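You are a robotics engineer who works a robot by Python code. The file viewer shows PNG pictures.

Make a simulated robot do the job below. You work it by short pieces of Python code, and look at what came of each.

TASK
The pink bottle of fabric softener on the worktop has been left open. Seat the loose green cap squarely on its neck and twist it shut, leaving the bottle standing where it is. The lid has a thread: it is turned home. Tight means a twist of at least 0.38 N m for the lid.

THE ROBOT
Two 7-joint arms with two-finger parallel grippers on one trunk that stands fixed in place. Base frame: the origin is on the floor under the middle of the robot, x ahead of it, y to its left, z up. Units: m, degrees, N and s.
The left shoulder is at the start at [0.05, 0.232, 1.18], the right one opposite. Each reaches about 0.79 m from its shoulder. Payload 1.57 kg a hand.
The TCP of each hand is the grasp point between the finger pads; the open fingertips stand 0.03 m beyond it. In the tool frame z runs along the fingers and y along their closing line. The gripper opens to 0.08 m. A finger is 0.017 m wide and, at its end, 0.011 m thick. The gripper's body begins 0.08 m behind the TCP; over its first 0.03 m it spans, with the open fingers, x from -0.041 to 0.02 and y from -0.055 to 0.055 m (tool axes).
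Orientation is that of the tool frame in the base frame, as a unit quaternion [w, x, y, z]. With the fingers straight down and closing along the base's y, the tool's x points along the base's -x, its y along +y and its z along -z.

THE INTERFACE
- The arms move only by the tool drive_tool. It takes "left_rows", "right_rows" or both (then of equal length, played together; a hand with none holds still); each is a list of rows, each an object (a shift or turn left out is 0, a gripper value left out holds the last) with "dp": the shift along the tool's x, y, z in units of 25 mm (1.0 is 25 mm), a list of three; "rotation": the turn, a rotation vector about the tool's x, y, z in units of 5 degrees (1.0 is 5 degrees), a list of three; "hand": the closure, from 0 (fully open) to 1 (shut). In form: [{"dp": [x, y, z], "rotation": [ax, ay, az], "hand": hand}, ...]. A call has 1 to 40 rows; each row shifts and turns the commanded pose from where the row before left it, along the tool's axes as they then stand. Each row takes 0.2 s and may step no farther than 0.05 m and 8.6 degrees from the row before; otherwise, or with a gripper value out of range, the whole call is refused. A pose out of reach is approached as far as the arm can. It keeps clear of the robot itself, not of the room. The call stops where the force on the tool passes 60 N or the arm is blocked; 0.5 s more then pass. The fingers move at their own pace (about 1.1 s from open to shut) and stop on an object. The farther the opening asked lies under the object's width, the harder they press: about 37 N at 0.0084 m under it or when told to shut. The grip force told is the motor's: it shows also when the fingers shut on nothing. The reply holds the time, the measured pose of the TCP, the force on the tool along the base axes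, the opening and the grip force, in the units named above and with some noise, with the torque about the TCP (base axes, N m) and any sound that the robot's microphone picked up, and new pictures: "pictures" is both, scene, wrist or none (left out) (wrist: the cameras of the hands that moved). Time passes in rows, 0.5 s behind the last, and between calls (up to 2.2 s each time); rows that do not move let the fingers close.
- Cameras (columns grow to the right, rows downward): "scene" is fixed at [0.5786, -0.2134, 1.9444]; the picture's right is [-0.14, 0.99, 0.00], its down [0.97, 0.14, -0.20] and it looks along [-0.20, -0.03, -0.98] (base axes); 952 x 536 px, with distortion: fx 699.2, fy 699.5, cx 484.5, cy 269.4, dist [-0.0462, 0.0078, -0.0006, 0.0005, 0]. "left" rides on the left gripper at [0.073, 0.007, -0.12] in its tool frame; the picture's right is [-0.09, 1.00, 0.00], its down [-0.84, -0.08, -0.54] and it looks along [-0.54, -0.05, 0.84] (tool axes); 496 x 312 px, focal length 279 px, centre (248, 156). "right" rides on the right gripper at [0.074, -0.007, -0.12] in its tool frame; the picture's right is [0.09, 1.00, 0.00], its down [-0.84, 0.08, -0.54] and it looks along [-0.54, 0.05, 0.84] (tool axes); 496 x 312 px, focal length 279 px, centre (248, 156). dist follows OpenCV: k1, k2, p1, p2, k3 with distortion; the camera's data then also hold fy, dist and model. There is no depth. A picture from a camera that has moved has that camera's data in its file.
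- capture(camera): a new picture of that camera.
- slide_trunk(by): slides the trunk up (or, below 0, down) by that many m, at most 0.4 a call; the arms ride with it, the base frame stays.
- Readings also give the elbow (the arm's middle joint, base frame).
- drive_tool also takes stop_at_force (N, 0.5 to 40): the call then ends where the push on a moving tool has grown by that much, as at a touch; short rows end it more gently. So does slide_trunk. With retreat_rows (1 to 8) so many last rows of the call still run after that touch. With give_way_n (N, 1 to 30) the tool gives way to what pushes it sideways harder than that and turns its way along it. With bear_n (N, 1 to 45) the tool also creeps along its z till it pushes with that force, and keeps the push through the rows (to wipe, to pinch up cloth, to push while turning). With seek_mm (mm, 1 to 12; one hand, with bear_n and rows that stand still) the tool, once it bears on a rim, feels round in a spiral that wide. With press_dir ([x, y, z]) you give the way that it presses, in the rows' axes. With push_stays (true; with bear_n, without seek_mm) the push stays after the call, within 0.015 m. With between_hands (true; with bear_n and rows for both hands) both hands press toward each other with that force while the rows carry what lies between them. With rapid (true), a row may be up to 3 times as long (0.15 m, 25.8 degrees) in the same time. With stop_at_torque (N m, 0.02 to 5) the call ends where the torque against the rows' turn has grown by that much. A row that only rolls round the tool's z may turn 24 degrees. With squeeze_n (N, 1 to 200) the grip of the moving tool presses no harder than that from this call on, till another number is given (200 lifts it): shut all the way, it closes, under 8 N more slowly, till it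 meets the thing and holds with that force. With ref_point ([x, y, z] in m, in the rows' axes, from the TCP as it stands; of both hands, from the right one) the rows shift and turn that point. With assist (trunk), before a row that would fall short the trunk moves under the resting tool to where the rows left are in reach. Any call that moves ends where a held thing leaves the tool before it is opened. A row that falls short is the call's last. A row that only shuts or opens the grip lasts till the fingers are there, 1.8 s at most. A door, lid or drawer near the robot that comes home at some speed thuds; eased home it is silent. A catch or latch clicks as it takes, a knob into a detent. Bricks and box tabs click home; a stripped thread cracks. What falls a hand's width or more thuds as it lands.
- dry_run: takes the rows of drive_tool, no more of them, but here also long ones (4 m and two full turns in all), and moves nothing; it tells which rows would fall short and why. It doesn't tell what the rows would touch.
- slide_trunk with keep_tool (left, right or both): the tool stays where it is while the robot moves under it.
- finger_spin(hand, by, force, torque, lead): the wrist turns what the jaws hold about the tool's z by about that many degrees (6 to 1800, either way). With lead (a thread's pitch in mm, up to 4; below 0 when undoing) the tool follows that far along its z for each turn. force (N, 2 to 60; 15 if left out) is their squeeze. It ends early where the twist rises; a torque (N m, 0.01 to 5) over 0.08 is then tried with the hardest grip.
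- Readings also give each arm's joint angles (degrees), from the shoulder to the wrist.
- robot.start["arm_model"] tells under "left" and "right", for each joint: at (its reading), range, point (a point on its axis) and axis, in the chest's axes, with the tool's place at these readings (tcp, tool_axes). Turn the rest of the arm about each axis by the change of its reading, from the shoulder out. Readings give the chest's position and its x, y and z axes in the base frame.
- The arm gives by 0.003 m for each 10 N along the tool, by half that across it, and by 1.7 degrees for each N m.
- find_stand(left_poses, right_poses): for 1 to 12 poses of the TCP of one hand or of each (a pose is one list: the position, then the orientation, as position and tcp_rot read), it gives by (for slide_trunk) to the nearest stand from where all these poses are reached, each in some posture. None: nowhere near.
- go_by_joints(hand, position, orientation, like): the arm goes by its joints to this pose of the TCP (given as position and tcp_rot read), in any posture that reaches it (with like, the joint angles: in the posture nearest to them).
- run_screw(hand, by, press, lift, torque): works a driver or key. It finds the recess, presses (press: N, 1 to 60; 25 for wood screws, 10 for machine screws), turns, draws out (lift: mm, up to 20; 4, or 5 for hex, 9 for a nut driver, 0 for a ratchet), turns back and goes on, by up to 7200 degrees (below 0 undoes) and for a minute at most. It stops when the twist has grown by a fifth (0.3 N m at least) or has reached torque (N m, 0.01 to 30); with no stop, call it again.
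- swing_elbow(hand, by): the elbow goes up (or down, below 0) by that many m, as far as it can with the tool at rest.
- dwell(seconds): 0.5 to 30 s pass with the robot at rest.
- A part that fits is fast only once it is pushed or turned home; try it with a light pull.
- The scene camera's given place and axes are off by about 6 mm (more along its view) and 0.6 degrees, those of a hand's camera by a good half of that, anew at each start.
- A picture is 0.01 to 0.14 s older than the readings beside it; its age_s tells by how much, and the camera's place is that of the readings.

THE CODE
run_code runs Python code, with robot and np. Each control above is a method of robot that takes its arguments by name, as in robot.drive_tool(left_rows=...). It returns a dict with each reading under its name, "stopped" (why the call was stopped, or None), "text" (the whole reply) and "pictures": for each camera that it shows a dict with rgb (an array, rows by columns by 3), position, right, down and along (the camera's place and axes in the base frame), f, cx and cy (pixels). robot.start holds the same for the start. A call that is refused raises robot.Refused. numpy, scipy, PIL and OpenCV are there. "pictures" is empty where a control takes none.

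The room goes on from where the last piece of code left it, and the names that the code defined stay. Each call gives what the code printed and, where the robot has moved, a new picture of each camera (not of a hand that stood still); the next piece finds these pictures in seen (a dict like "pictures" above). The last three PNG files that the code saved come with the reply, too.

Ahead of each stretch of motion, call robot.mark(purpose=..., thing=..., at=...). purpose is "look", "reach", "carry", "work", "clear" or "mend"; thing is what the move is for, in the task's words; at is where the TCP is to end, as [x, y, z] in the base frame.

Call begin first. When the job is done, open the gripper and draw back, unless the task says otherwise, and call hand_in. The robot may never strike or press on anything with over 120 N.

Request:
begin()

```text
The code runs in /workdir/runs/start0.
t: 0.0
left_position: [0.3479, -0.0126, 1.2853]
left_tcp_rot: [0.0, -0.002, 1.0, 0.0]
left_ft_force: [1.0, 0.1, -0.5]
left_wrist_torque: [0.03, -0.02, 0.0]
left_gripper_width: 0.0799
left_gripper_force: 0.1
left_joint angles: [128.2, 4.0, -77.1, 70.2, 123.9, -114.4, 78.3]
left_elbow: [0.2765, 0.2333, 1.367]
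right_position: [0.263, -0.3146, 1.2844]
right_tcp_rot: [0.001, 0.0, 1.0, -0.001]
right_ft_force: [0.9, -1.0, -0.3]
right_wrist_torque: [-0.01, -0.01, 0.0]
right_gripper_width: 0.0799
right_gripper_force: 0.1
right_joint angles: [4.5, 127.1, 38.1, 103.9, -38.8, 113.1, -143.0]
right_elbow: [0.0509, -0.4604, 1.3671]
trunk travel left (down, up): [-0.348, 0.094]
chest position: [-0.0002, 0.0008, 1.1796]
chest axes: [[1.0, 0.0004, 0.0], [-0.0004, 1.0, 0.0], [0.0, 0.0, 1.0]]
at 0 s; pictures: scene, right, left
```

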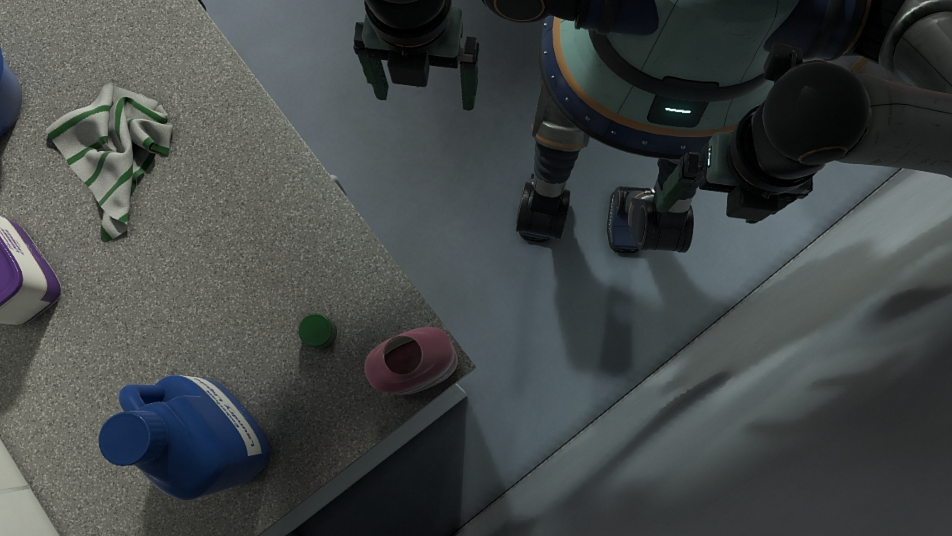

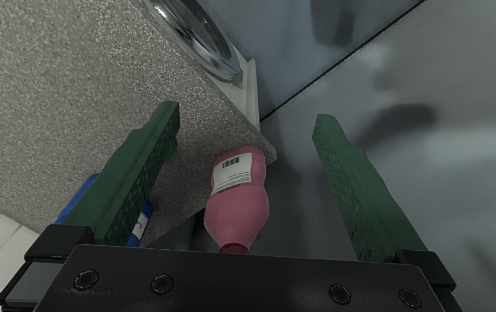

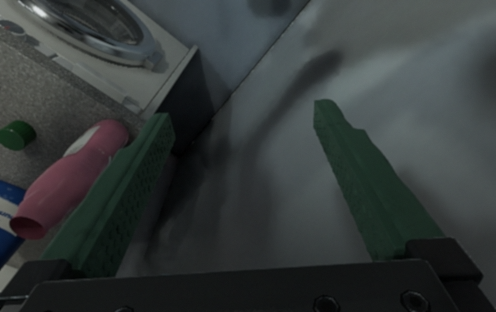

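```python
import cv2, numpy as np
from PIL import Image
S=robot.start
print(S.keys())
for k,v in S['pictures'].items():
    print(k,{a:(b if a!='rgb' else b.shape) for a,b in v.items()})
print(S['arm_model'])
def crop(img,x0,y0,x1,y1,s,name,gain=1.0):
    c=np.clip(img[y0:y1,x0:x1].astype(float)*gain,0,255).astype(np.uint8)
    c=cv2.resize(c,None,fx=s,fy=s,interpolation=cv2.INTER_CUBIC)
    Image.fromarray(c).save(name)
P=S['pictures']
crop(P['scene']['rgb'],280,290,490,420,6,'a.png',1.6)
crop(P['right']['rgb'],0,0,496,312,3,'b.png',1.6)
crop(P['left']['rgb'],0,0,496,312,3,'c.png',1.6)
```

```text
dict_keys(['stopped', 'text', 't', 'left_position', 'left_tcp_rot', 'left_ft_force', 'left_wrist_torque', 'left_gripper_width', 'left_gripper_force', 'left_joint angles', 'left_elbow', 'right_position', 'right_tcp_rot', 'right_ft_force', 'right_wrist_torque', 'right_gripper_width', 'right_gripper_force', 'right_joint angles', 'right_elbow', 'trunk travel left (down, up)', 'chest position', 'chest axes', 'pictures', 'arm_model'])
scene {'position': array([ 0.5786, -0.2134,  1.9444]), 'right': array([-0.1382,  0.9904,  0.    ]), 'down': array([ 0.9703,  0.1354, -0.2002]), 'along': array([-0.1983, -0.0277, -0.9798]), 'f': 699.2, 'cx': 484.5, 'cy': 269.4, 'fy': 699.5, 'dist': array([-0.0462,  0.0078, -0.0006,  0.0005,  0.    ]), 'model': 'radial', 'age_s': 0.09, 'rgb': (536, 952, 3)}
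right {'position': array([ 0.1892, -0.3217,  1.404 ]), 'right': array([-9.360e-02,  9.956e-01,  5.000e-04]), 'down': array([0.8368, 0.0785, 0.542 ]), 'along': array([ 0.5395,  0.0512, -0.8404]), 'f': 279.1, 'cx': 248.0, 'cy': 156.0, 'age_s': 0.083, 'rgb': (312, 496, 3)}
left {'position': array([ 0.2737, -0.008 ,  1.4042]), 'right': array([ 0.0902,  0.9959, -0.0029]), 'down': array([ 0.8373, -0.0743,  0.5418]), 'along': array([ 0.5394, -0.0514, -0.8405]), 'f': 279.1, 'cx': 248.0, 'cy': 156.0, 'age_s': 0.088, 'rgb': (312, 496, 3)}
{'left': {'at': [128.24, 3.95, -77.11, 70.15, 123.85, -114.42, 78.25], 'range': [[-66.0, 170.0], [-23.0, 147.0], [-147.0, 147.0], [2.0, 144.0], [-164.0, 164.0], [-115.0, 115.0], [-172.0, 172.0]], 'point': [[0.05, 0.1677, 0.0], [0.05, 0.2321, 0.0], [0.1192, 0.2382, 0.0546], [0.2791, 0.2329, 0.1862], [0.3113, 0.1595, 0.234], [0.3473, -0.0132, 0.3142], [0.3473, -0.0132, 0.2592]], 'axis': [[0.0, -1.0, 0.0], [-0.6189, 0.0, 0.7854], [-0.7836, -0.0689, -0.6175], [0.6154, -0.2225, -0.7561], [-0.1858, 0.8913, -0.4135], [-0.979, -0.2041, 0.0], [0.0, 0.0, 1.0]], 'slides': [False, False, False, False, False, False, False], 'tcp': [0.3473, -0.0132, 0.1042], 'tool_axes': [[-1.0, -0.0005, 0.0], [-0.0005, 1.0, 0.0], [0.0, 0.0, -1.0]]}, 'right': {'at': [4.49, 127.1, 38.15, 103.93, -38.81, 113.06, -143.04], 'range': [[-66.0, 170.0], [-23.0, 147.0], [-147.0, 147.0], [2.0, 144.0], [-164.0, 164.0], [-115.0, 115.0], [-172.0, 172.0]], 'point': [[0.05, -0.1677, 0.0], [0.05, -0.2321, 0.0], [0.0458, -0.3026, 0.0531], [0.051, -0.4595, 0.1882], [0.1207, -0.4227, 0.2382], [0.2631, -0.3154, 0.3141], [0.2631, -0.3154, 0.2591]], 'axis': [[0.0, -1.0, 0.0], [-0.9969, 0.0, -0.0784], [-0.0473, -0.7976, 0.6014], [-0.665, 0.4744, 0.5769], [0.7348, 0.5537, 0.3917], [-0.6019, 0.7986, 0.0003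], [-0.0001, 0.0003, -1.0]], 'slides': [False, False, False, False, False, False, False], 'tcp': [0.2631, -0.3153, 0.1041], 'tool_axes': [[-1.0, -0.0008, 0.0001], [-0.0008, 1.0, 0.0003], [-0.0001, 0.0003, -1.0]]}}
at 0 s; pictures: a.png, b.png, c.png
```

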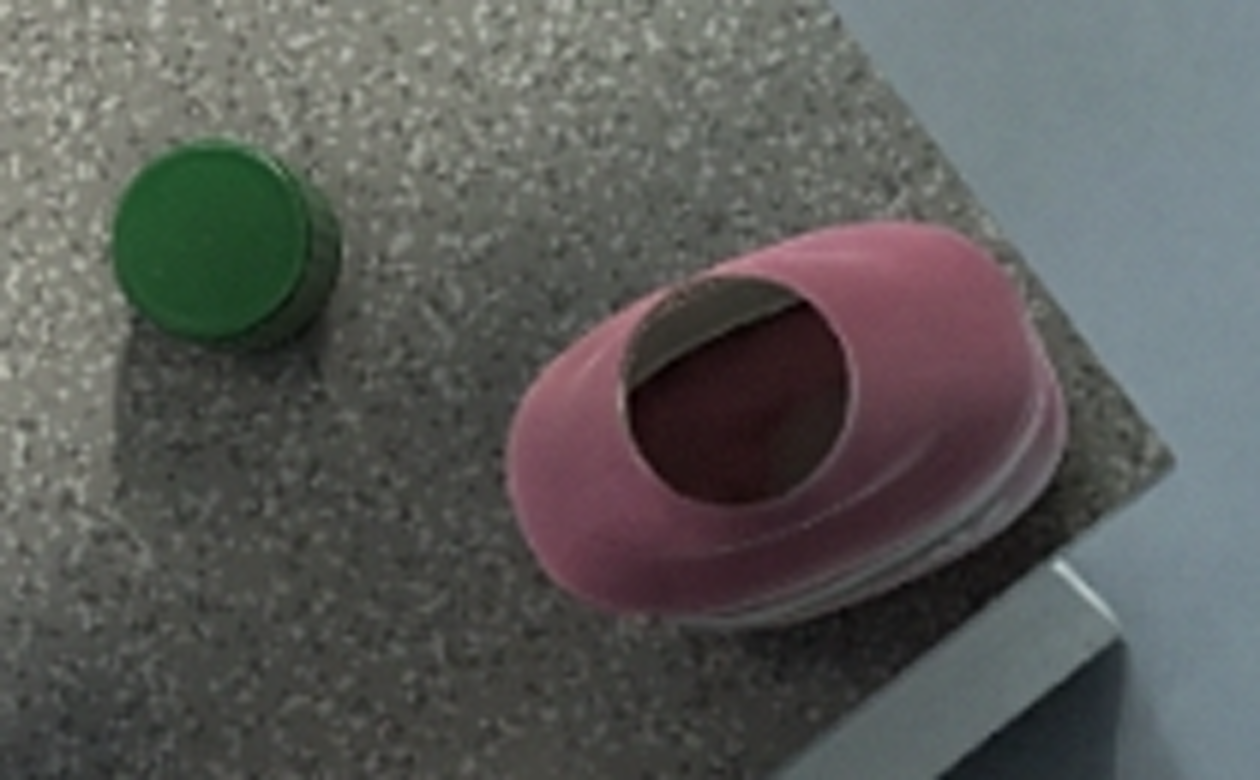

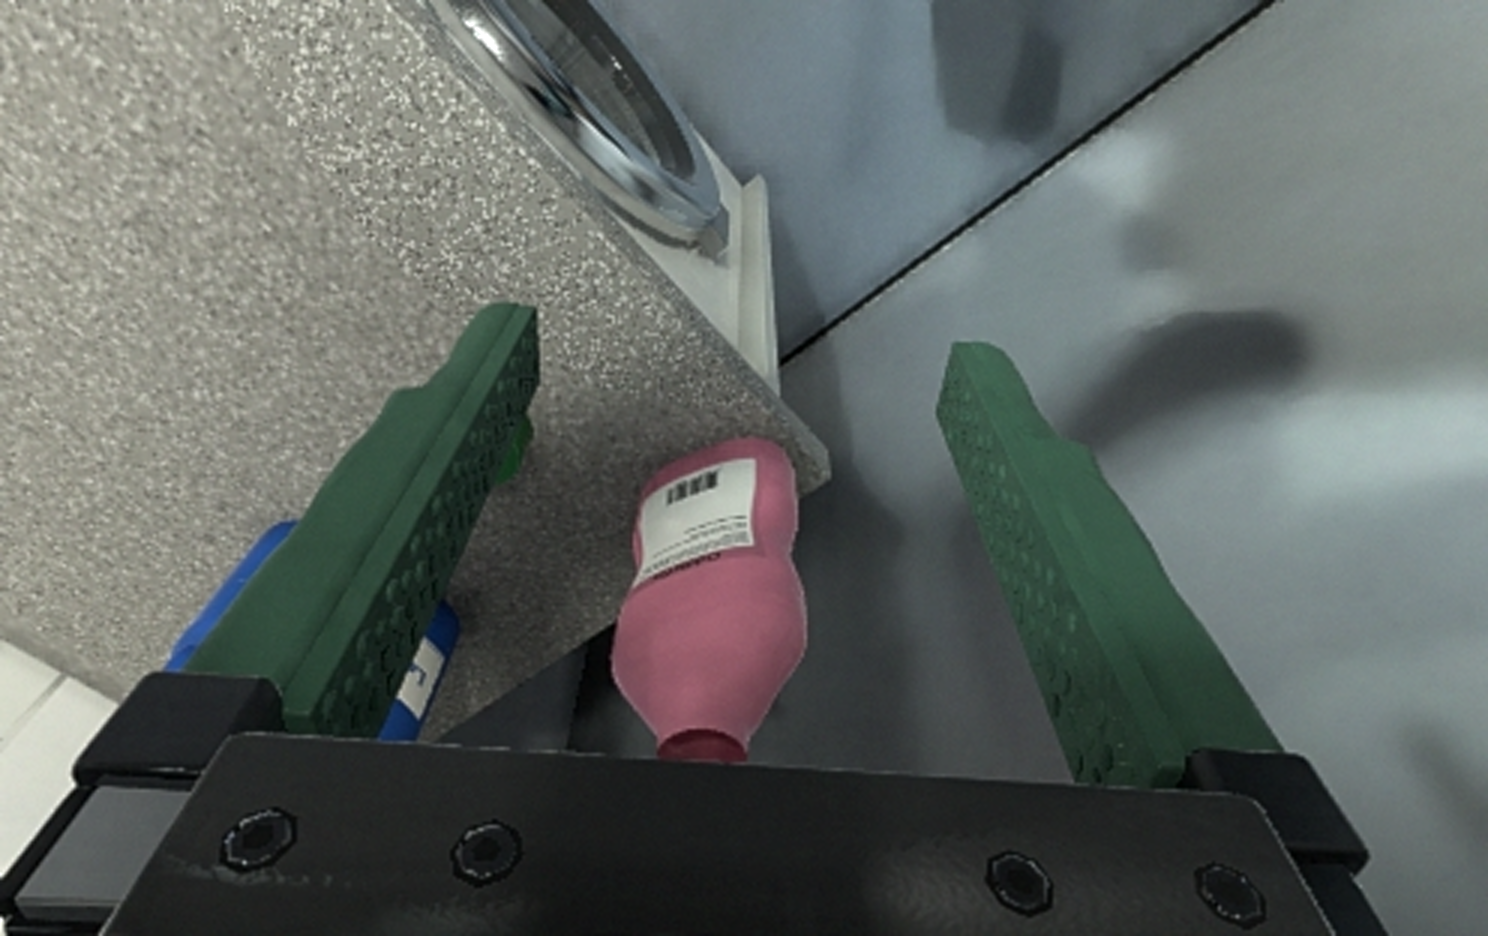

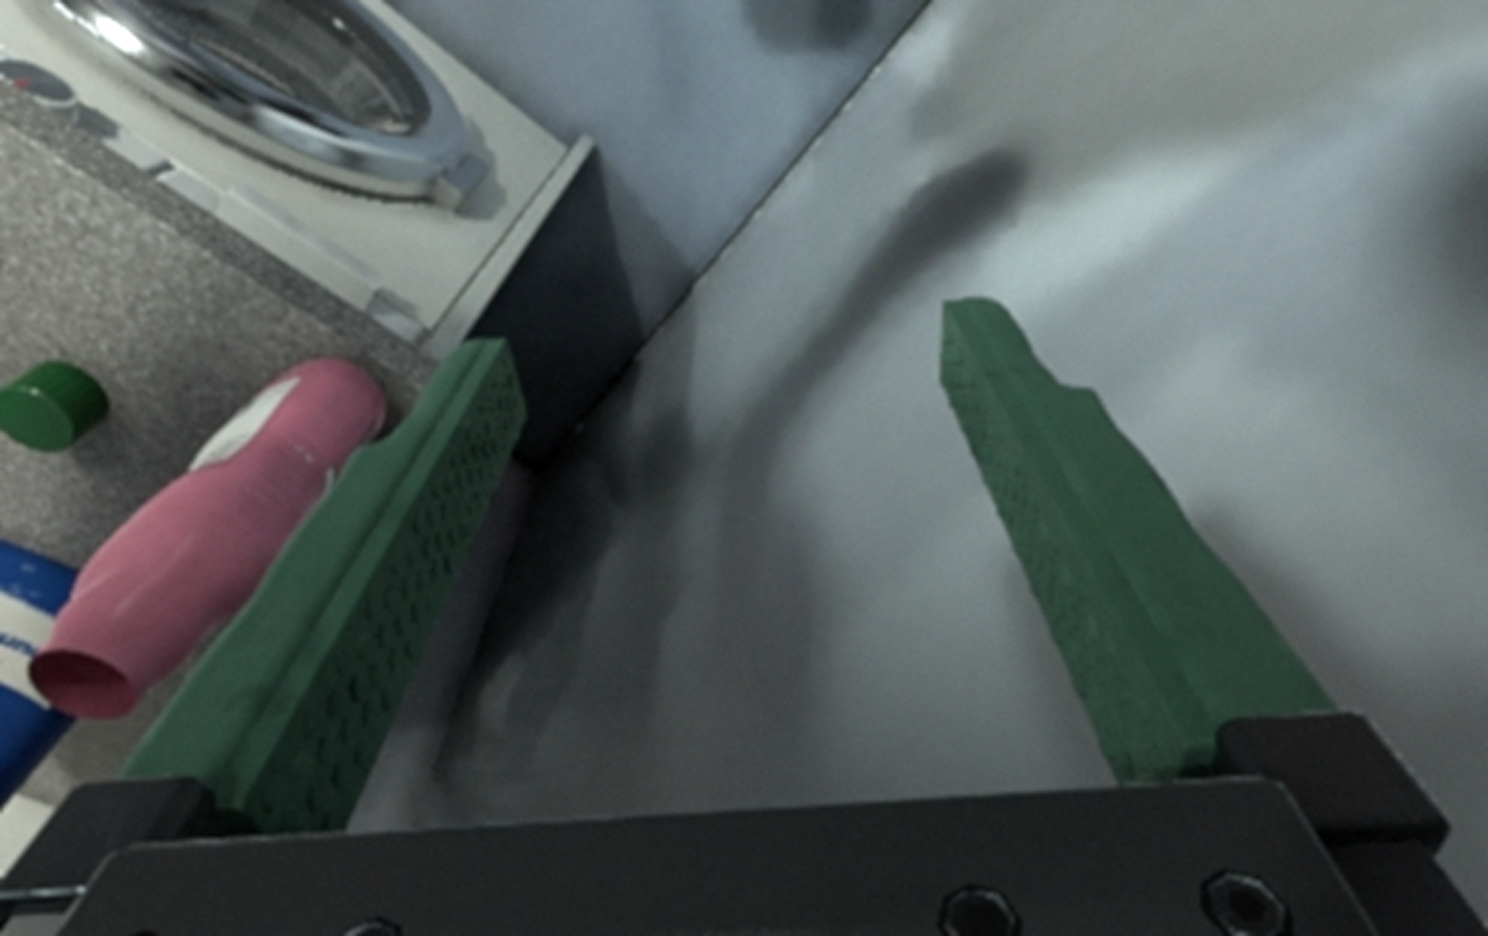

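```python
from scipy.spatial.transform import Rotation as Rot
from scipy.optimize import least_squares
def ray(c,u,v):
    if 'dist' in c:
        K=np.array([[c['f'],0,c['cx']],[0,c['fy'],c['cy']],[0,0,1]])
        x,y=cv2.undistortPoints(np.array([[[u,v]]],float),K,c['dist'])[0,0]
    else:
        x,y=(u-c['cx'])/c['f'],(v-c['cy'])/c['f']
    d=c['along']+x*c['right']+y*c['down']
    return np.array(c['position']),d/np.linalg.norm(d)
def proj(c,p):
    p=np.atleast_2d(p)-c['position']
    z=p@c['along'];x=p@c['right']/z;y=p@c['down']/z
    if 'dist' in c:
        k1,k2,p1,p2,k3=c['dist'];r2=x*x+y*y;k=1+k1*r2+k2*r2*r2+k3*r2**3
        x,y=x*k+2*p1*x*y+p2*(r2+2*x*x),y*k+p1*(r2+2*y*y)+2*p2*x*y
    return np.stack([c['cx']+c['f']*x,c['cy']+c.get('fy',c['f'])*y],-1)
def tri(*rs):
    A=np.zeros((3,3));b=np.zeros(3)
    for o,d in rs:
        M=np.eye(3)-np.outer(d,d);A+=M;b+=M@o
    p=np.linalg.solve(A,b)
    return p.round(4),[round(float(np.linalg.norm(np.cross(p-o,d))),4) for o,d in rs]
def atz(c,u,v,z):
    o,d=ray(c,u,v);return o+d*(z-o[2])/d[2]
sc,rc,lc=P['scene'],P['right'],P['left']
print('neck',tri(ray(sc,403,355.2),ray(lc,27.7,228),ray(rc,234,250.7)))
print('neck',tri(ray(sc,403,355.2),ray(lc,27.7,228)))
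print('cap top',tri(ray(sc,315,330),ray(lc,11.7,138.3)))
print('corner',tri(ray(sc,475.8,367),ray(rc,276.7,159.3)))
crop(lc['rgb'],0,100,150,250,7,'a.png',1.6)
crop(rc['rgb'],150,120,300,270,7,'b.png',1.6)
crop(sc['rgb'],0,0,952,536,2,'c.png',1.8)
```

```text
neck (array([ 0.5238, -0.3147,  1.1457]), [0.0048, 0.0067, 0.0069])
neck (array([ 0.5257, -0.3167,  1.1496]), [0.0043, 0.0043])
cap top (array([ 0.4939, -0.4745,  0.943 ]), [0.005, 0.005])
corner (array([ 0.5146, -0.232 ,  0.9027]), [0.0033, 0.0033])
at 0 s; pictures: a.png, b.png, c.png
```

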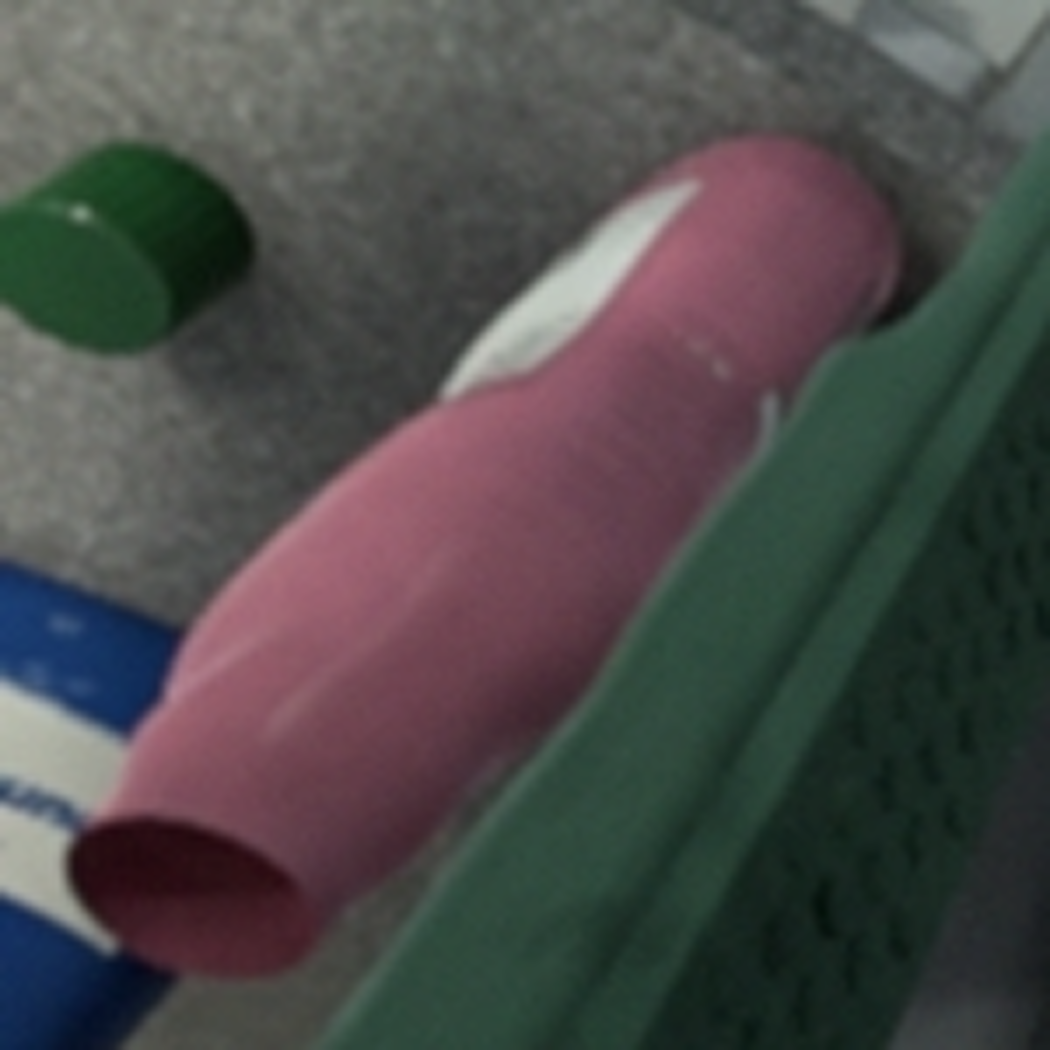

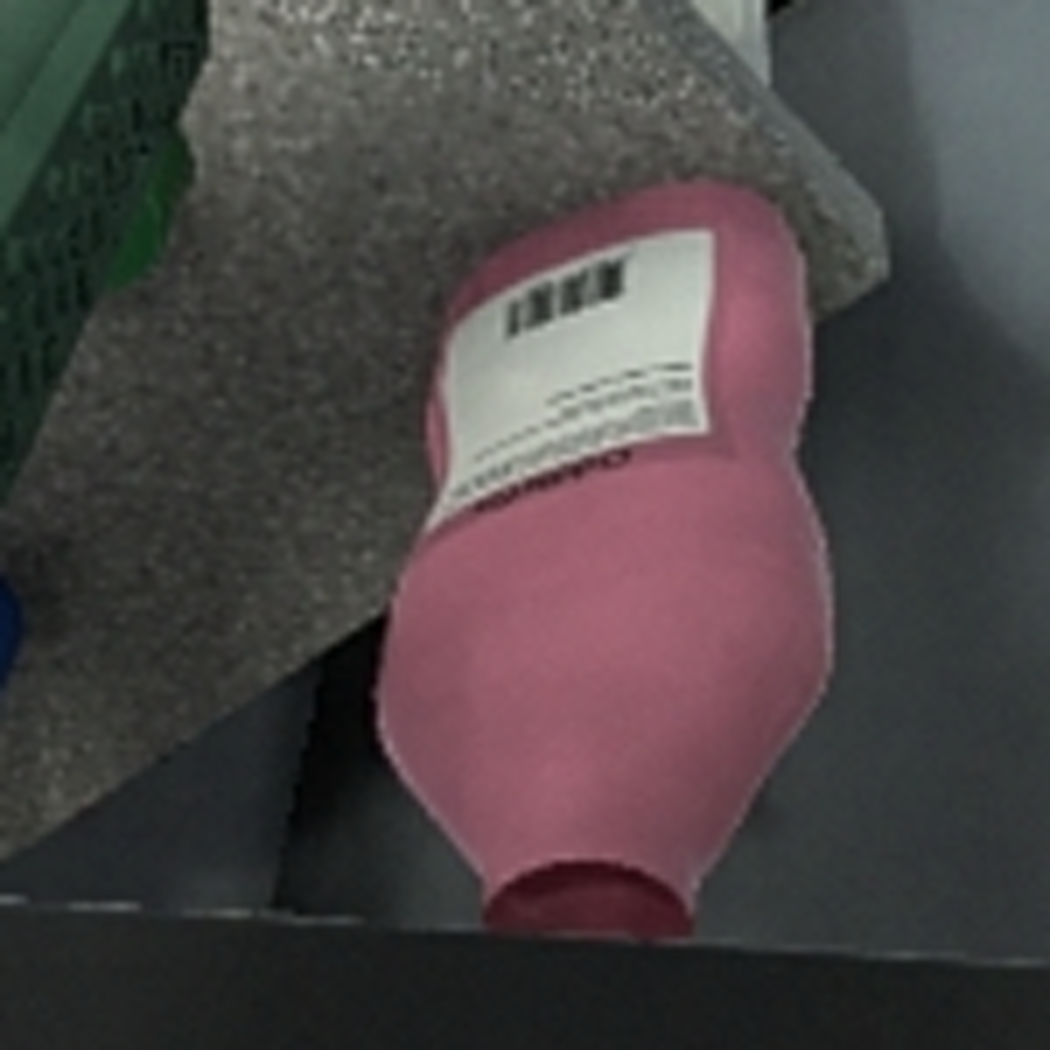

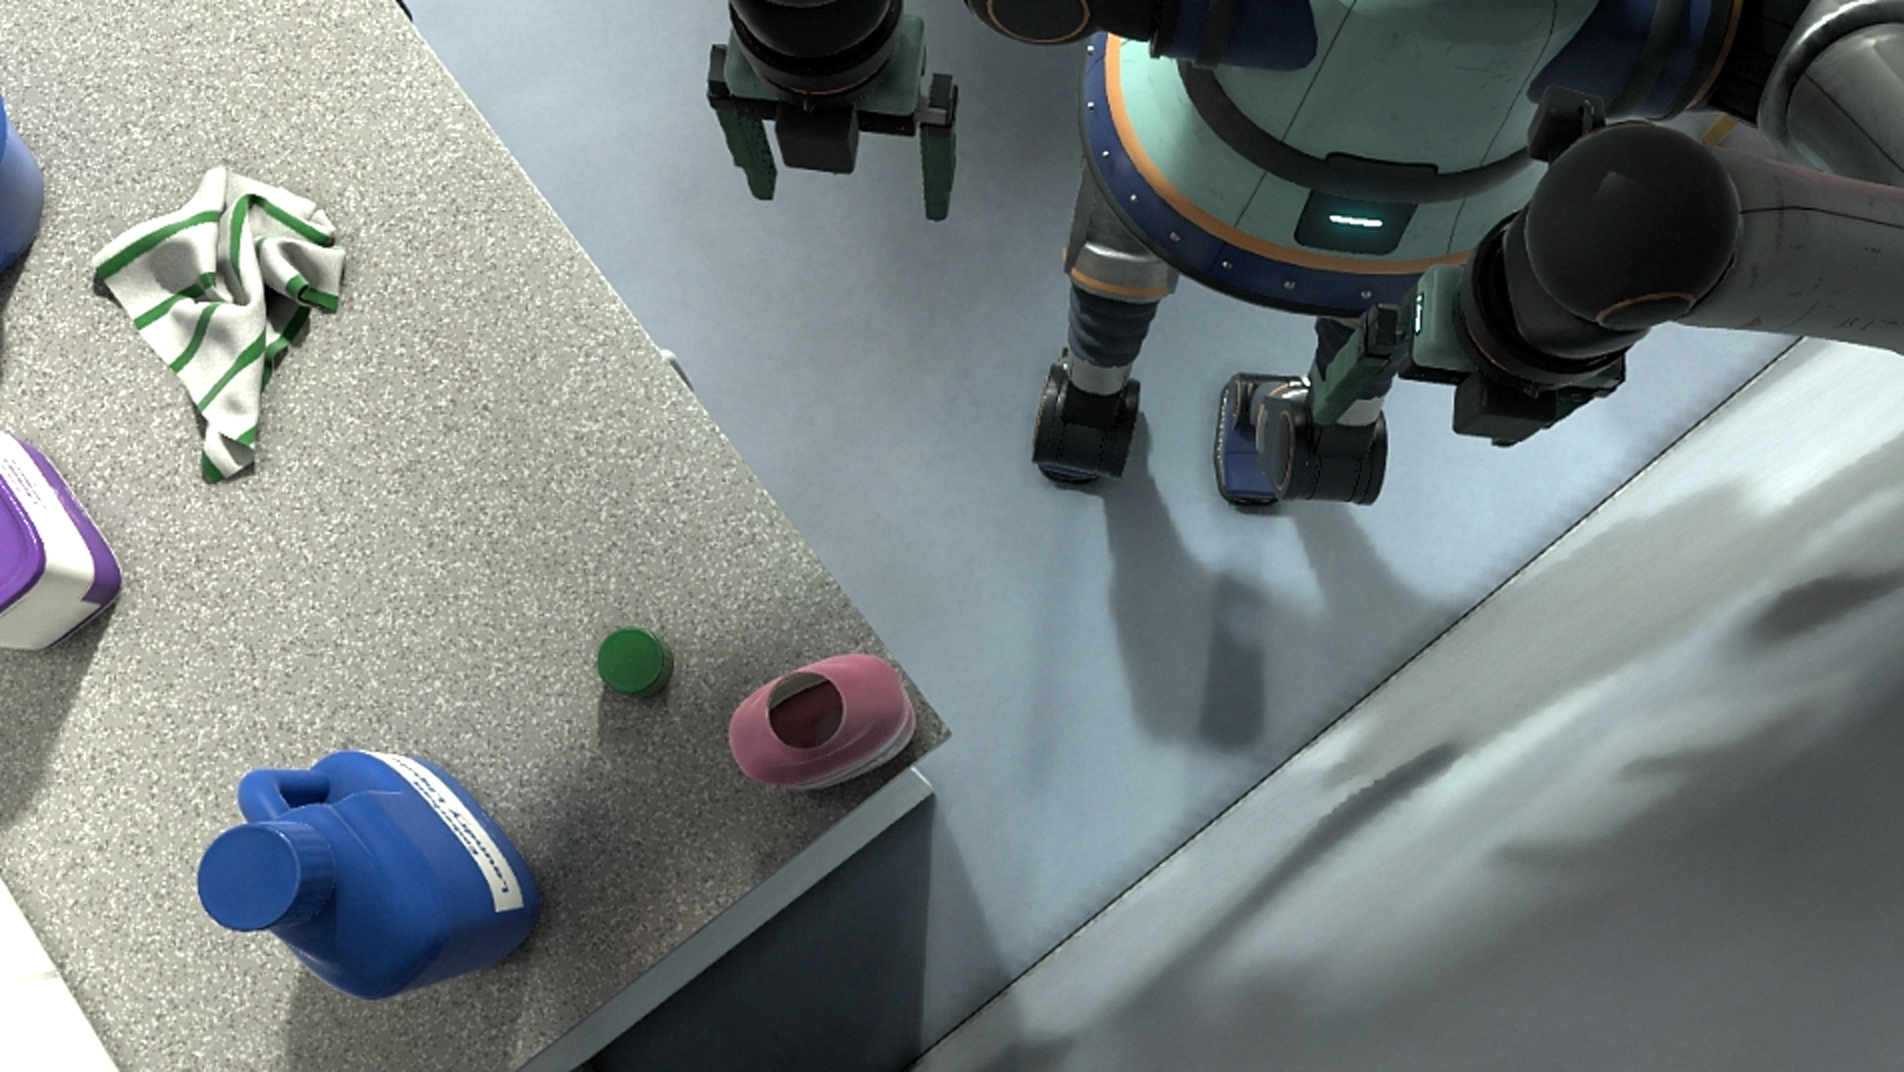

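```python
for nm,(u,v,z) in dict(wall1=(457,534,0),wall2=(900,170,0),edge1=(200,0,.903),corner=(475.8,367,.903),edge2=(258,535,.903),bluecap=(125,438,1.19),blueb=(268,450,.92),blueb2=(180,376,1.03)).items():
    print(nm,atz(sc,u,v,z).round(3))
# bottle outline in the scene picture at shoulder height
pts=np.array([(505,470),(520,420),(570,358),(640,305),(720,265),(800,235),(880,222),(950,230),(1000,270),(1030,350),(1035,400),(1010,450),(940,505),(850,555),(760,595),(680,615),(610,612),(550,580),(515,530)])/6+[280,290]
W=np.array([atz(sc,u,v,1.06) for u,v in pts])[:,:2]
def res(p):
    c,s=np.cos(p[2]),np.sin(p[2]);d=W-p[:2]
    x=d@[c,s];y=d@[-s,c]
    return ((abs(x/p[3])**p[5]+abs(y/p[4])**p[5])**(1/p[5])-1)*.04
r=least_squares(res,[.52,-.315,2.1,.055,.033,2.5]);print(r.x,np.degrees(r.x[2]),abs(r.fun).max())
def q2R(q): return Rot.from_quat([q[1],q[2],q[3],q[0]])
def R2q(R):
    q=R.as_quat();return [q[3],q[0],q[1],q[2]]
def Rdown(yaw): return Rot.from_euler('z',yaw,degrees=True)*q2R([0,0,1,0])
def Rside(az,pitch=0):
    # fingers toward azimuth az, pitched down; camera underneath
    return Rot.from_euler('z',az,degrees=True)*Rot.from_euler('y',-(90-pitch),degrees=True)*q2R([0,0,1,0])
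print(Rside(-60).as_matrix().round(2))
def rows_from(poses,p0,R0,hands=None):
    rows=[];p=np.array(p0,float);R=R0
    for i,(pn,Rn) in enumerate(poses):
        row={'dp':(R.inv().apply(np.array(pn)-p)/.025).tolist(),'rotation':(np.degrees((R.inv()*Rn).as_rotvec())/5).tolist()}
        if hands is not None and hands[i] is not None: row['hand']=float(hands[i])
        rows.append(row);p=np.array(pn,float);R=Rn
    return rows
def ease(t): return t*t*(3-2*t)
def bez(C,t):
    C=[np.array(c,float) for c in C]
    while len(C)>1: C=[a*(1-t)+b*t for a,b in zip(C,C[1:])]
    return C[0]
def path(C,R0,R1,n,rv=None,e=lambda t:.5*t+.5*ease(t)):
    if rv is None: rv=(R1*R0.inv()).as_rotvec()
    return [(bez(C,e(i/n)),Rot.from_rotvec(np.array(rv)*e(i/n))*R0) for i in range(1,n+1)]
def pose(s,h): return np.array(s[h+'_position']),q2R(s[h+'_tcp_rot'])
B=np.array([.523,-.314]);d=np.array([np.cos(np.radians(-60)),np.sin(np.radians(-60))])
for z in (1.0,1.04):
  for pit in (0,15):
    L=[[*(B-d*k),z+k*np.tan(np.radians(pit)),*R2q(Rside(-60,pit))] for k in (0,.12)]
    Rr=[[.494,-.4745,.935,*R2q(Rdown(0))],[.523,-.314,1.2,*R2q(Rdown(0))]]
    print(z,pit,robot.find_stand(left_poses=L,right_poses=Rr))
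```

```text
wall1 [ 0.904 -0.242  0.   ]
wall2 [-0.283  0.912  0.   ]
edge1 [-0.022 -0.779  0.903]
corner [ 0.516 -0.235  0.903]
edge2 [ 0.796 -0.51   0.903]
bluecap [ 0.66  -0.589  1.19 ]
blueb [ 0.675 -0.513  0.92 ]
blueb2 [ 0.59  -0.614  1.03 ]
[ 0.52754846 -0.31715282  2.13879468  0.05734634  0.03351108  2.51662998] 122.54390847652036 0.0010021015856352023
[[-0.    0.87  0.5 ]
 [ 0.    0.5  -0.87]
 [-1.    0.   -0.  ]]
1.0 0 {'stopped': None, 'text': 'by: None', 'by': None, 'pictures': {}}
1.0 15 {'stopped': None, 'text': 'by: 0.0', 'by': 0.0, 'pictures': {}}
1.04 0 {'stopped': None, 'text': 'by: 0.0', 'by': 0.0, 'pictures': {}}
1.04 15 {'stopped': None, 'text': 'by: 0.0', 'by': 0.0, 'pictures': {}}
at 0 s; pictures: scene
```

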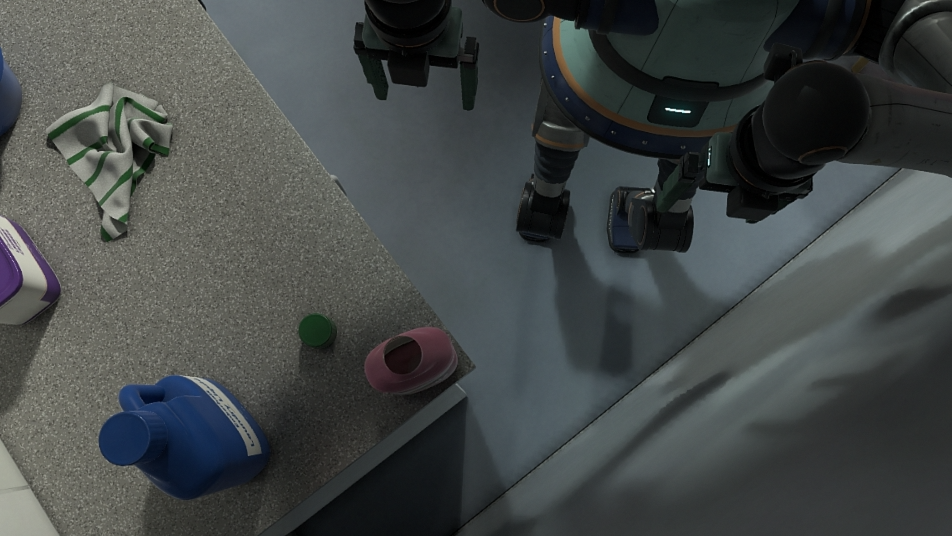

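```python
for c,pp in ((lc,[(310,0),(180,155)]),(rc,[(425,0),(260.7,120.7)])):
    for u,v in pp:
        p=atz(c,u,v,0);print(p.round(3),(p[0]+p[1])/2**.5)
pL,RL=pose(S,'left');pR,RR=pose(S,'right')
az=-57.5;d=np.array([np.cos(np.radians(az)),np.sin(np.radians(az)),0]);B3=np.array([.524,-.315,1.04])
pre=B3-d*.11+[0,0,.03]
rowsL=rows_from(path([pL,[.46,-.18,1.25],pre],RL,Rside(az,10),20),pL,RL)
r=robot.dry_run(left_rows=rowsL);print(r)
for yaw in (0,60,120,150,-30,-60):
    rowsR=rows_from(path([pR,[.45,-.47,1.25],[.494,-.4745,.935]],RR,None,25,rv=[0,0,np.radians(yaw)]),pR,RR)
    print(yaw,robot.dry_run(right_rows=rowsR)['text'])
```

```text
[0.386 0.251 0.   ] 0.4506930921141559
[ 1.132 -0.498  0.   ] 0.44815764588965357
[0.204 0.463 0.   ] 0.4718515041881335
[ 0.852 -0.188  0.   ] 0.46988673969954264
{'stopped': None, 'text': 'every row is in reach', 'every row is in reach': '', 'pictures': {}}
0 right hand would fall short: row 21, 23, 25 (row 21: joint 1, 7 at its end (1 is at the shoulder); short by 0.011 m and 0.0 degrees; another posture of the arm reaches the last pose; with assist the robot looks for a place from which the rows are in reach)
60 right hand would fall short: row 9, 10, 11, 12, 13, 14, 15, 16, 17, 18, 19, 20, 21, 22, 23, 24, 25 (row 9: joint 6, 7 at its end (1 is at the shoulder); short by 0.017 m and 2.0 degrees; another posture of the arm reaches the last pose; with assist the robot looks for a place from which the rows are in reach)
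120 right hand would fall short: row 6, 7, 8, 9, 10, 11, 12, 13, 14, 15, 16, 17, 18, 19, 20, 21, 22, 23, 24, 25 (row 6: joint 6, 7 at its end (1 is at the shoulder); short by 0.004 m and 1.0 degrees; another posture of the arm reaches the last pose; with assist the robot looks for a place from which the rows are in reach)
150 right hand would fall short: row 6, 7, 8, 9, 10, 11, 12, 13, 14, 15, 16, 17, 18, 19, 20, 21, 22, 23, 24, 25 (row 6: joint 6, 7 at its end (1 is at the shoulder); short by 0.017 m and 6.0 degrees; another posture of the arm reaches the last pose; with assist the robot looks for a place from which the rows are in reach)
-30 every row is in reach
-60 every row is in reach
at 0 s; pictures: scene
```

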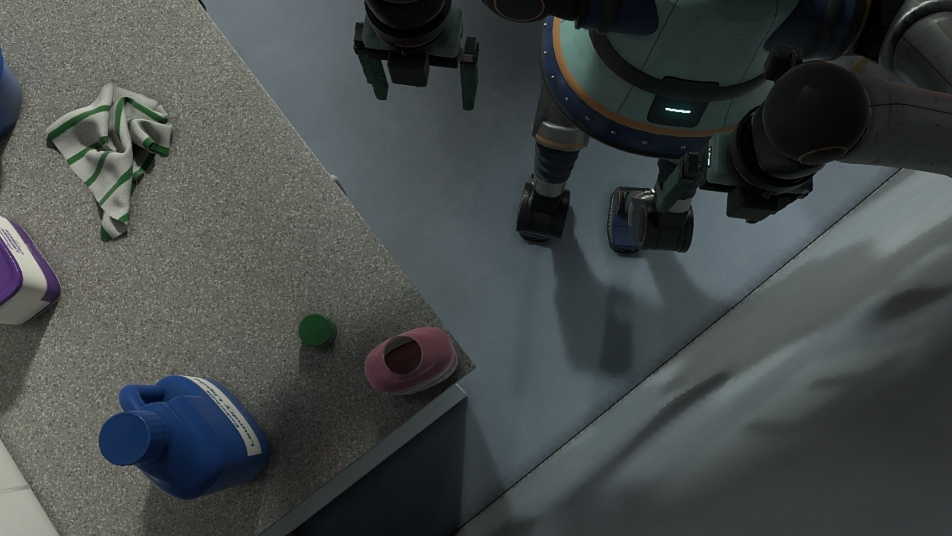

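```python
AM=S['arm_model'];CH=np.array(S['chest position'])
def fk(h,q,ch=None):
    ch=CH if ch is None else np.array(ch)
    m=AM[h];R=np.eye(3);t=np.zeros(3);pts=[]
    for i in range(7):
        p=np.array(m['point'][i]);a=np.array(m['axis'][i]);a/=np.linalg.norm(a)
        pts.append(R@p+t+ch)
        Ri=Rot.from_rotvec(a*np.radians(q[i]-m['at'][i])).as_matrix()
        t=t+R@(p-Ri@p);R=R@Ri
    return R@np.array(m['tcp'])+t+ch,Rot.from_matrix(R@np.array(m['tool_axes']).T),pts
def ik(h,q0,p,R,w=2e-5):
    lo,hi=np.array(AM[h]['range']).T
    def f(q):
        a,b,_=fk(h,q);return np.r_[a-p,.2*(b*R.inv()).as_rotvec(),w*(q-q0)]
    r=least_squares(f,np.clip(q0,lo+.01,hi-.01),bounds=(lo,hi));return r.x,np.linalg.norm(r.fun[:6])
nw=np.array([1,1,0])/2**.5
def sim(h,q,poses,every=2):
    q=np.array(q,float)
    for i,(p,R) in enumerate(poses):
        q,e=ik(h,q,p,R);pts=fk(h,q)[2]
        sh,el,wr=pts[1],pts[3],pts[5];u=(wr-sh)/np.linalg.norm(wr-sh);c=sh+u*((el-sh)@u);rad=np.linalg.norm(el-c)
        worst=c@nw+rad*np.sqrt(1-(u@nw)**2)
        if i%every==every-1 or i==len(poses)-1: print(i,p.round(3),q.round(0),'err',round(e,4),'elbow',el.round(3),'wall',round(el@nw,3),'worst',round(worst,3))
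    return q
pre=B3-d*.10+[0,0,.045]
PL=path([pL,[.42,-.13,1.26],[.46,-.21,1.19],pre],RL,Rside(az,15),20)
q=sim('left',S['left_joint angles'],PL)
q=sim('left',q,path([pre,B3],Rside(az,15),Rside(az,10),6))
PR=path([pR,[.45,-.47,1.25],[.494,-.4745,.935]],RR,None,24,rv=[0,0,np.radians(-40)])
q=sim('right',S['right_joint angles'],PR,3)
q=sim('right',q,path([[.494,-.4745,.935],[.494,-.4745,1.25],[.524,-.315,1.21]],Rdown(-40),Rdown(-40),12),3)
```

```text
1 [ 0.361 -0.035  1.28 ] [ 128.    2.  -77.   69.  120. -110.   74.] err 0.0 elbow [0.279 0.223 1.365] wall 0.355 worst 0.361
3 [ 0.379 -0.063  1.271] [ 127.    0.  -78.   70.  114. -104.   70.] err 0.0 elbow [0.282 0.214 1.361] wall 0.351 worst 0.356
5 [ 0.397 -0.096  1.257] [125.  -1. -78.  72. 107. -95.  67.] err 0.0 elbow [0.288 0.208 1.353] wall 0.35 worst 0.355
7 [ 0.416 -0.128  1.238] [122.  -1. -80.  77. 100. -84.  65.] err 0.0 elbow [0.296 0.206 1.34 ] wall 0.355 worst 0.36
9 [ 0.432 -0.158  1.215] [119.  -1. -83.  83.  90. -73.  65.] err 0.0 elbow [0.306 0.208 1.324] wall 0.363 worst 0.369
11 [ 0.446 -0.183  1.188] [114.  -0. -87.  88.  78. -61.  66.] err 0.0 elbow [0.317 0.211 1.302] wall 0.373 worst 0.379
13 [ 0.456 -0.203  1.159] [109.   0. -91.  92.  62. -51.  70.] err 0.0 elbow [0.328 0.214 1.275] wall 0.383 worst 0.389
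15 [ 0.464 -0.217  1.13 ] [102.   1. -94.  94.  45. -44.  74.] err 0.0 elbow [0.339 0.217 1.239] wall 0.393 worst 0.396
17 [ 0.468 -0.226  1.105] [ 94.   2. -95.  94.  29. -39.  75.] err 0.0 elbow [0.344 0.221 1.198] wall 0.4 worst 0.401
19 [ 0.47  -0.231  1.085] [ 87.   2. -95.  93.  17. -34.  76.] err 0.0 elbow [0.344 0.225 1.163] wall 0.402 worst 0.402
1 [ 0.486 -0.256  1.072] [ 84.  -3. -94.  84.  13. -30.  76.] err 0.0 elbow [0.341 0.199 1.146] wall 0.382 worst 0.382
3 [ 0.508 -0.29   1.053] [ 79. -10. -93.  69.   8. -23.  76.] err 0.0 elbow [0.33  0.16  1.124] wall 0.346 worst 0.347
5 [ 0.524 -0.315  1.04 ] [ 75. -17. -92.  56.   3. -17.  76.] err 0.0 elbow [0.316 0.126 1.109] wall 0.312 worst 0.314
2 [ 0.293 -0.34   1.277] [   1.  127.   36.   99.  -44.  112. -146.] err 0.0 elbow [ 0.064 -0.46   1.366] wall -0.28 worst 0.123
5 [ 0.333 -0.372  1.259] [  -5.  127.   33.   93.  -50.  109. -149.] err 0.0 elbow [ 0.083 -0.461  1.363] wall -0.267 worst 0.114
8 [ 0.375 -0.404  1.227] [ -13.  127.   31.   87.  -54.  104. -151.] err 0.0 elbow [ 0.107 -0.461  1.356] wall -0.25 worst 0.106
11 [ 0.414 -0.432  1.18 ] [ -21.  127.   28.   81.  -57.   97. -151.] err 0.0 elbow [ 0.133 -0.461  1.345] wall -0.232 worst 0.099
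14 [ 0.446 -0.453  1.119] [ -31.  127.   27.   77.  -58.   88. -149.] err 0.0 elbow [ 0.161 -0.461  1.328] wall -0.212 worst 0.094
17 [ 0.47  -0.466  1.051] [ -42.  127.   27.   74.  -58.   79. -146.] err 0.0 elbow [ 0.188 -0.46   1.306] wall -0.192 worst 0.09
20 [ 0.486 -0.473  0.986] [ -53.  129.   27.   70.  -56.   70. -143.] err 0.0 elbow [ 0.213 -0.455  1.281] wall -0.171 worst 0.086
23 [ 0.494 -0.474  0.935] [ -62.  130.   28.   66.  -55.   64. -142.] err 0.0 elbow [ 0.232 -0.45   1.258] wall -0.154 worst 0.08
2 [ 0.495 -0.468  1.048] [ -48.  132.   28.   65.  -54.   79. -142.] err 0.0 elbow [ 0.214 -0.444  1.302] wall -0.163 worst 0.08
5 [ 0.502 -0.435  1.161] [ -42.  140.   32.   56.  -49.   93. -142.] err 0.0 elbow [ 0.218 -0.412  1.341] wall -0.137 worst 0.072
8 [ 0.513 -0.373  1.212] [ -44.  147.   42.   50.  -50.  101. -135.] err 0.0 elbow [ 0.236 -0.381  1.353] wall -0.103 worst 0.083
11 [ 0.524 -0.315  1.21 ] [ -54.  147.   68.   52.  -65.  108. -123.] err 0.0 elbow [ 0.261 -0.376  1.326] wall -0.081 worst 0.106
at 0 s; pictures: none, as the robot has not moved
```

```python
preL=np.array([.524,-.315,1.16])-d*.075
PL=path([pL,[.41,-.11,1.27],[.47,-.225,1.225],preL],RL,Rside(az,38),16)
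q=sim('left',S['left_joint angles'],PL)
q=sim('left',q,path([preL,B3-d*.02+[0,0,.07],B3],Rside(az,38),Rside(az,20),8))
print(robot.dry_run(left_rows=rows_from(PL+path([preL,B3-d*.02+[0,0,.07],B3],Rside(az,38),Rside(az,20),8),pL,RL))['text'])
for yaw in (-20,-30):
    preR=np.array([.492,-.473,1.02])
    PR=path([pR,[.40,-.42,1.26],[.492,-.473,1.14],preR],RR,Rdown(yaw),16)
    rest=[([.492,-.473,.94],Rdown(yaw)),([.492,-.473,1.1],Rdown(yaw)),([.5,-.44,1.2],Rdown(yaw)),([.524,-.315,1.22],Rdown(yaw)),([.524,-.315,1.175],Rdown(yaw))]+[([.524,-.315,1.17],Rdown(yaw-20*k)) for k in range(1,19)]
    print(yaw,robot.dry_run(right_rows=rows_from(PR+rest,pR,RR))['text'])
```

```text
1 [ 0.363 -0.037  1.281] [ 128.    1.  -77.   67.  119. -111.   72.] err 0.0 elbow [0.28  0.218 1.364] wall 0.352 worst 0.357
3 [ 0.385 -0.073  1.272] [ 127.   -3.  -78.   65.  114. -105.   65.] err 0.0 elbow [0.282 0.199 1.359] wall 0.34 worst 0.345
5 [ 0.41  -0.116  1.259] [125.  -7. -79.  63. 107. -96.  57.] err 0.0 elbow [0.285 0.18  1.349] wall 0.329 worst 0.333
7 [ 0.434 -0.159  1.241] [122.  -9. -80.  62. 101. -85.  49.] err 0.0 elbow [0.292 0.165 1.334] wall 0.323 worst 0.326
9 [ 0.455 -0.197  1.22 ] [118. -11. -82.  62.  95. -74.  43.] err 0.0 elbow [0.301 0.156 1.315] wall 0.323 worst 0.326
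11 [ 0.47  -0.225  1.197] [113. -12. -84.  64.  89. -64.  38.] err 0.0 elbow [0.311 0.154 1.293] wall 0.329 worst 0.331
13 [ 0.479 -0.243  1.176] [109. -11. -86.  67.  84. -55.  33.] err 0.0 elbow [0.32  0.158 1.273] wall 0.338 worst 0.34
15 [ 0.484 -0.252  1.16 ] [106. -10. -87.  69.  81. -48.  31.] err 0.0 elbow [0.326 0.163 1.258] wall 0.346 worst 0.348
1 [ 0.495 -0.269  1.139] [102. -12. -90.  66.  75. -42.  33.] err 0.0 elbow [0.327 0.152 1.24 ] wall 0.339 worst 0.34
3 [ 0.509 -0.291  1.105] [ 97. -15. -93.  63.  66. -33.  38.] err 0.0 elbow [0.327 0.138 1.211] wall 0.329 worst 0.33
5 [ 0.519 -0.307  1.068] [ 89. -17. -95.  58.  51. -26.  44.] err 0.0 elbow [0.325 0.125 1.172] wall 0.318 worst 0.318
7 [ 0.524 -0.315  1.04 ] [ 82. -19. -93.  54.  39. -22.  48.] err 0.0 elbow [0.319 0.118 1.139] wall 0.309 worst 0.309
every row is in reach
-20 right hand would fall short: row 37, 38, 39 (row 37: joint 2, 7 at its end (1 is at the shoulder); short by 0.002 m and 4.0 degrees; another posture of the arm reaches the last pose; with assist the robot looks for a place from which the rows are in reach)
-30 right hand would fall short: row 37, 38, 39 (row 37: joint 2, 7 at its end (1 is at the shoulder); short by 0.002 m and 14.0 degrees; another posture of the arm reaches the last pose; with assist the robot looks for a place from which the rows are in reach)
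at 0 s; pictures: scene
```

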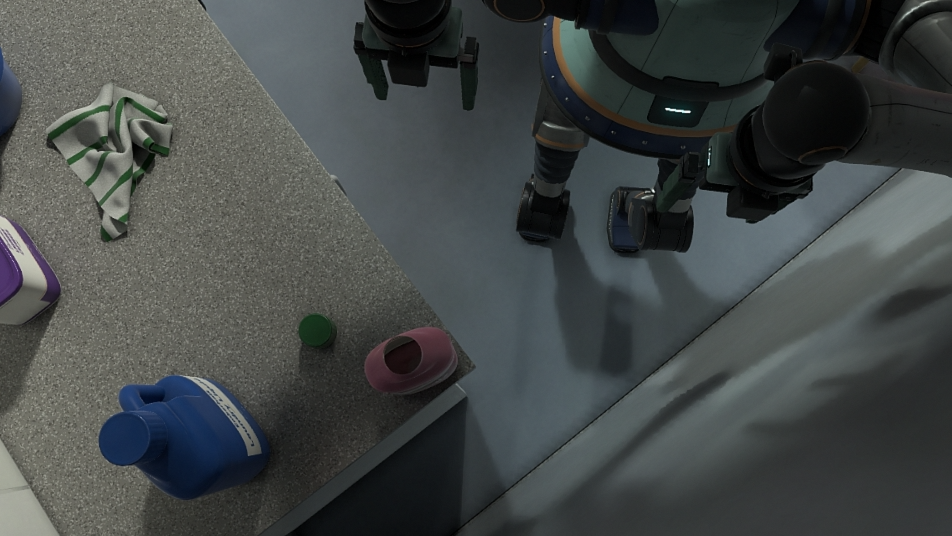

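```python
YAW=-20
PR=path([pR,[.40,-.42,1.26],[.492,-.473,1.14],preR],RR,Rdown(YAW),16)
robot.mark(purpose='reach',thing='green cap (right hand) and pink bottle (left hand)',at=preR.tolist())
s1=robot.drive_tool(left_rows=rows_from(PL,pL,RL),right_rows=rows_from(PR,pR,RR),pictures='both')
print(s1['text'])
P1=s1['pictures']
crop(P1['right']['rgb'],0,0,496,312,3,'b.png',1.5)
crop(P1['left']['rgb'],0,0,496,312,3,'c.png',1.5)
```

```text
t: 3.7
left_position: [0.4825, -0.2537, 1.1584]
left_tcp_rot: [0.384, 0.434, 0.787, -0.212]
left_ft_force: [0.8, 0.1, 0.5]
left_wrist_torque: [0.01, -0.01, 0.02]
left_gripper_width: 0.0799
left_gripper_force: 0.0
left_joint angles: [108.1, -9.6, -90.9, 69.6, 83.9, -45.2, 31.3]
left_elbow: [0.3215, 0.1619, 1.2709]
right_position: [0.4914, -0.4742, 1.0208]
right_tcp_rot: [-0.002, 0.172, 0.985, 0.001]
right_ft_force: [0.5, 0.9, 0.0]
right_wrist_torque: [-0.02, -0.01, 0.02]
right_gripper_width: 0.0799
right_gripper_force: 0.1
right_joint angles: [-51.3, 129.7, 29.4, 66.6, -55.6, 75.8, -161.3]
right_elbow: [0.2134, -0.4526, 1.2896]
left joints allow a turn about the tool's z of: [200.0, -140.0]
right joints allow a turn about the tool's z of: [340.0, -10.0]
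trunk travel left (down, up): [-0.348, 0.094]
chest position: [-0.0002, 0.0009, 1.1799]
chest axes: [[1.0, 0.0, 0.0], [0.0, 1.0, -0.0001], [0.0, 0.0001, 1.0]]
at 4 s; pictures: scene, right, left, b.png, c.png
```

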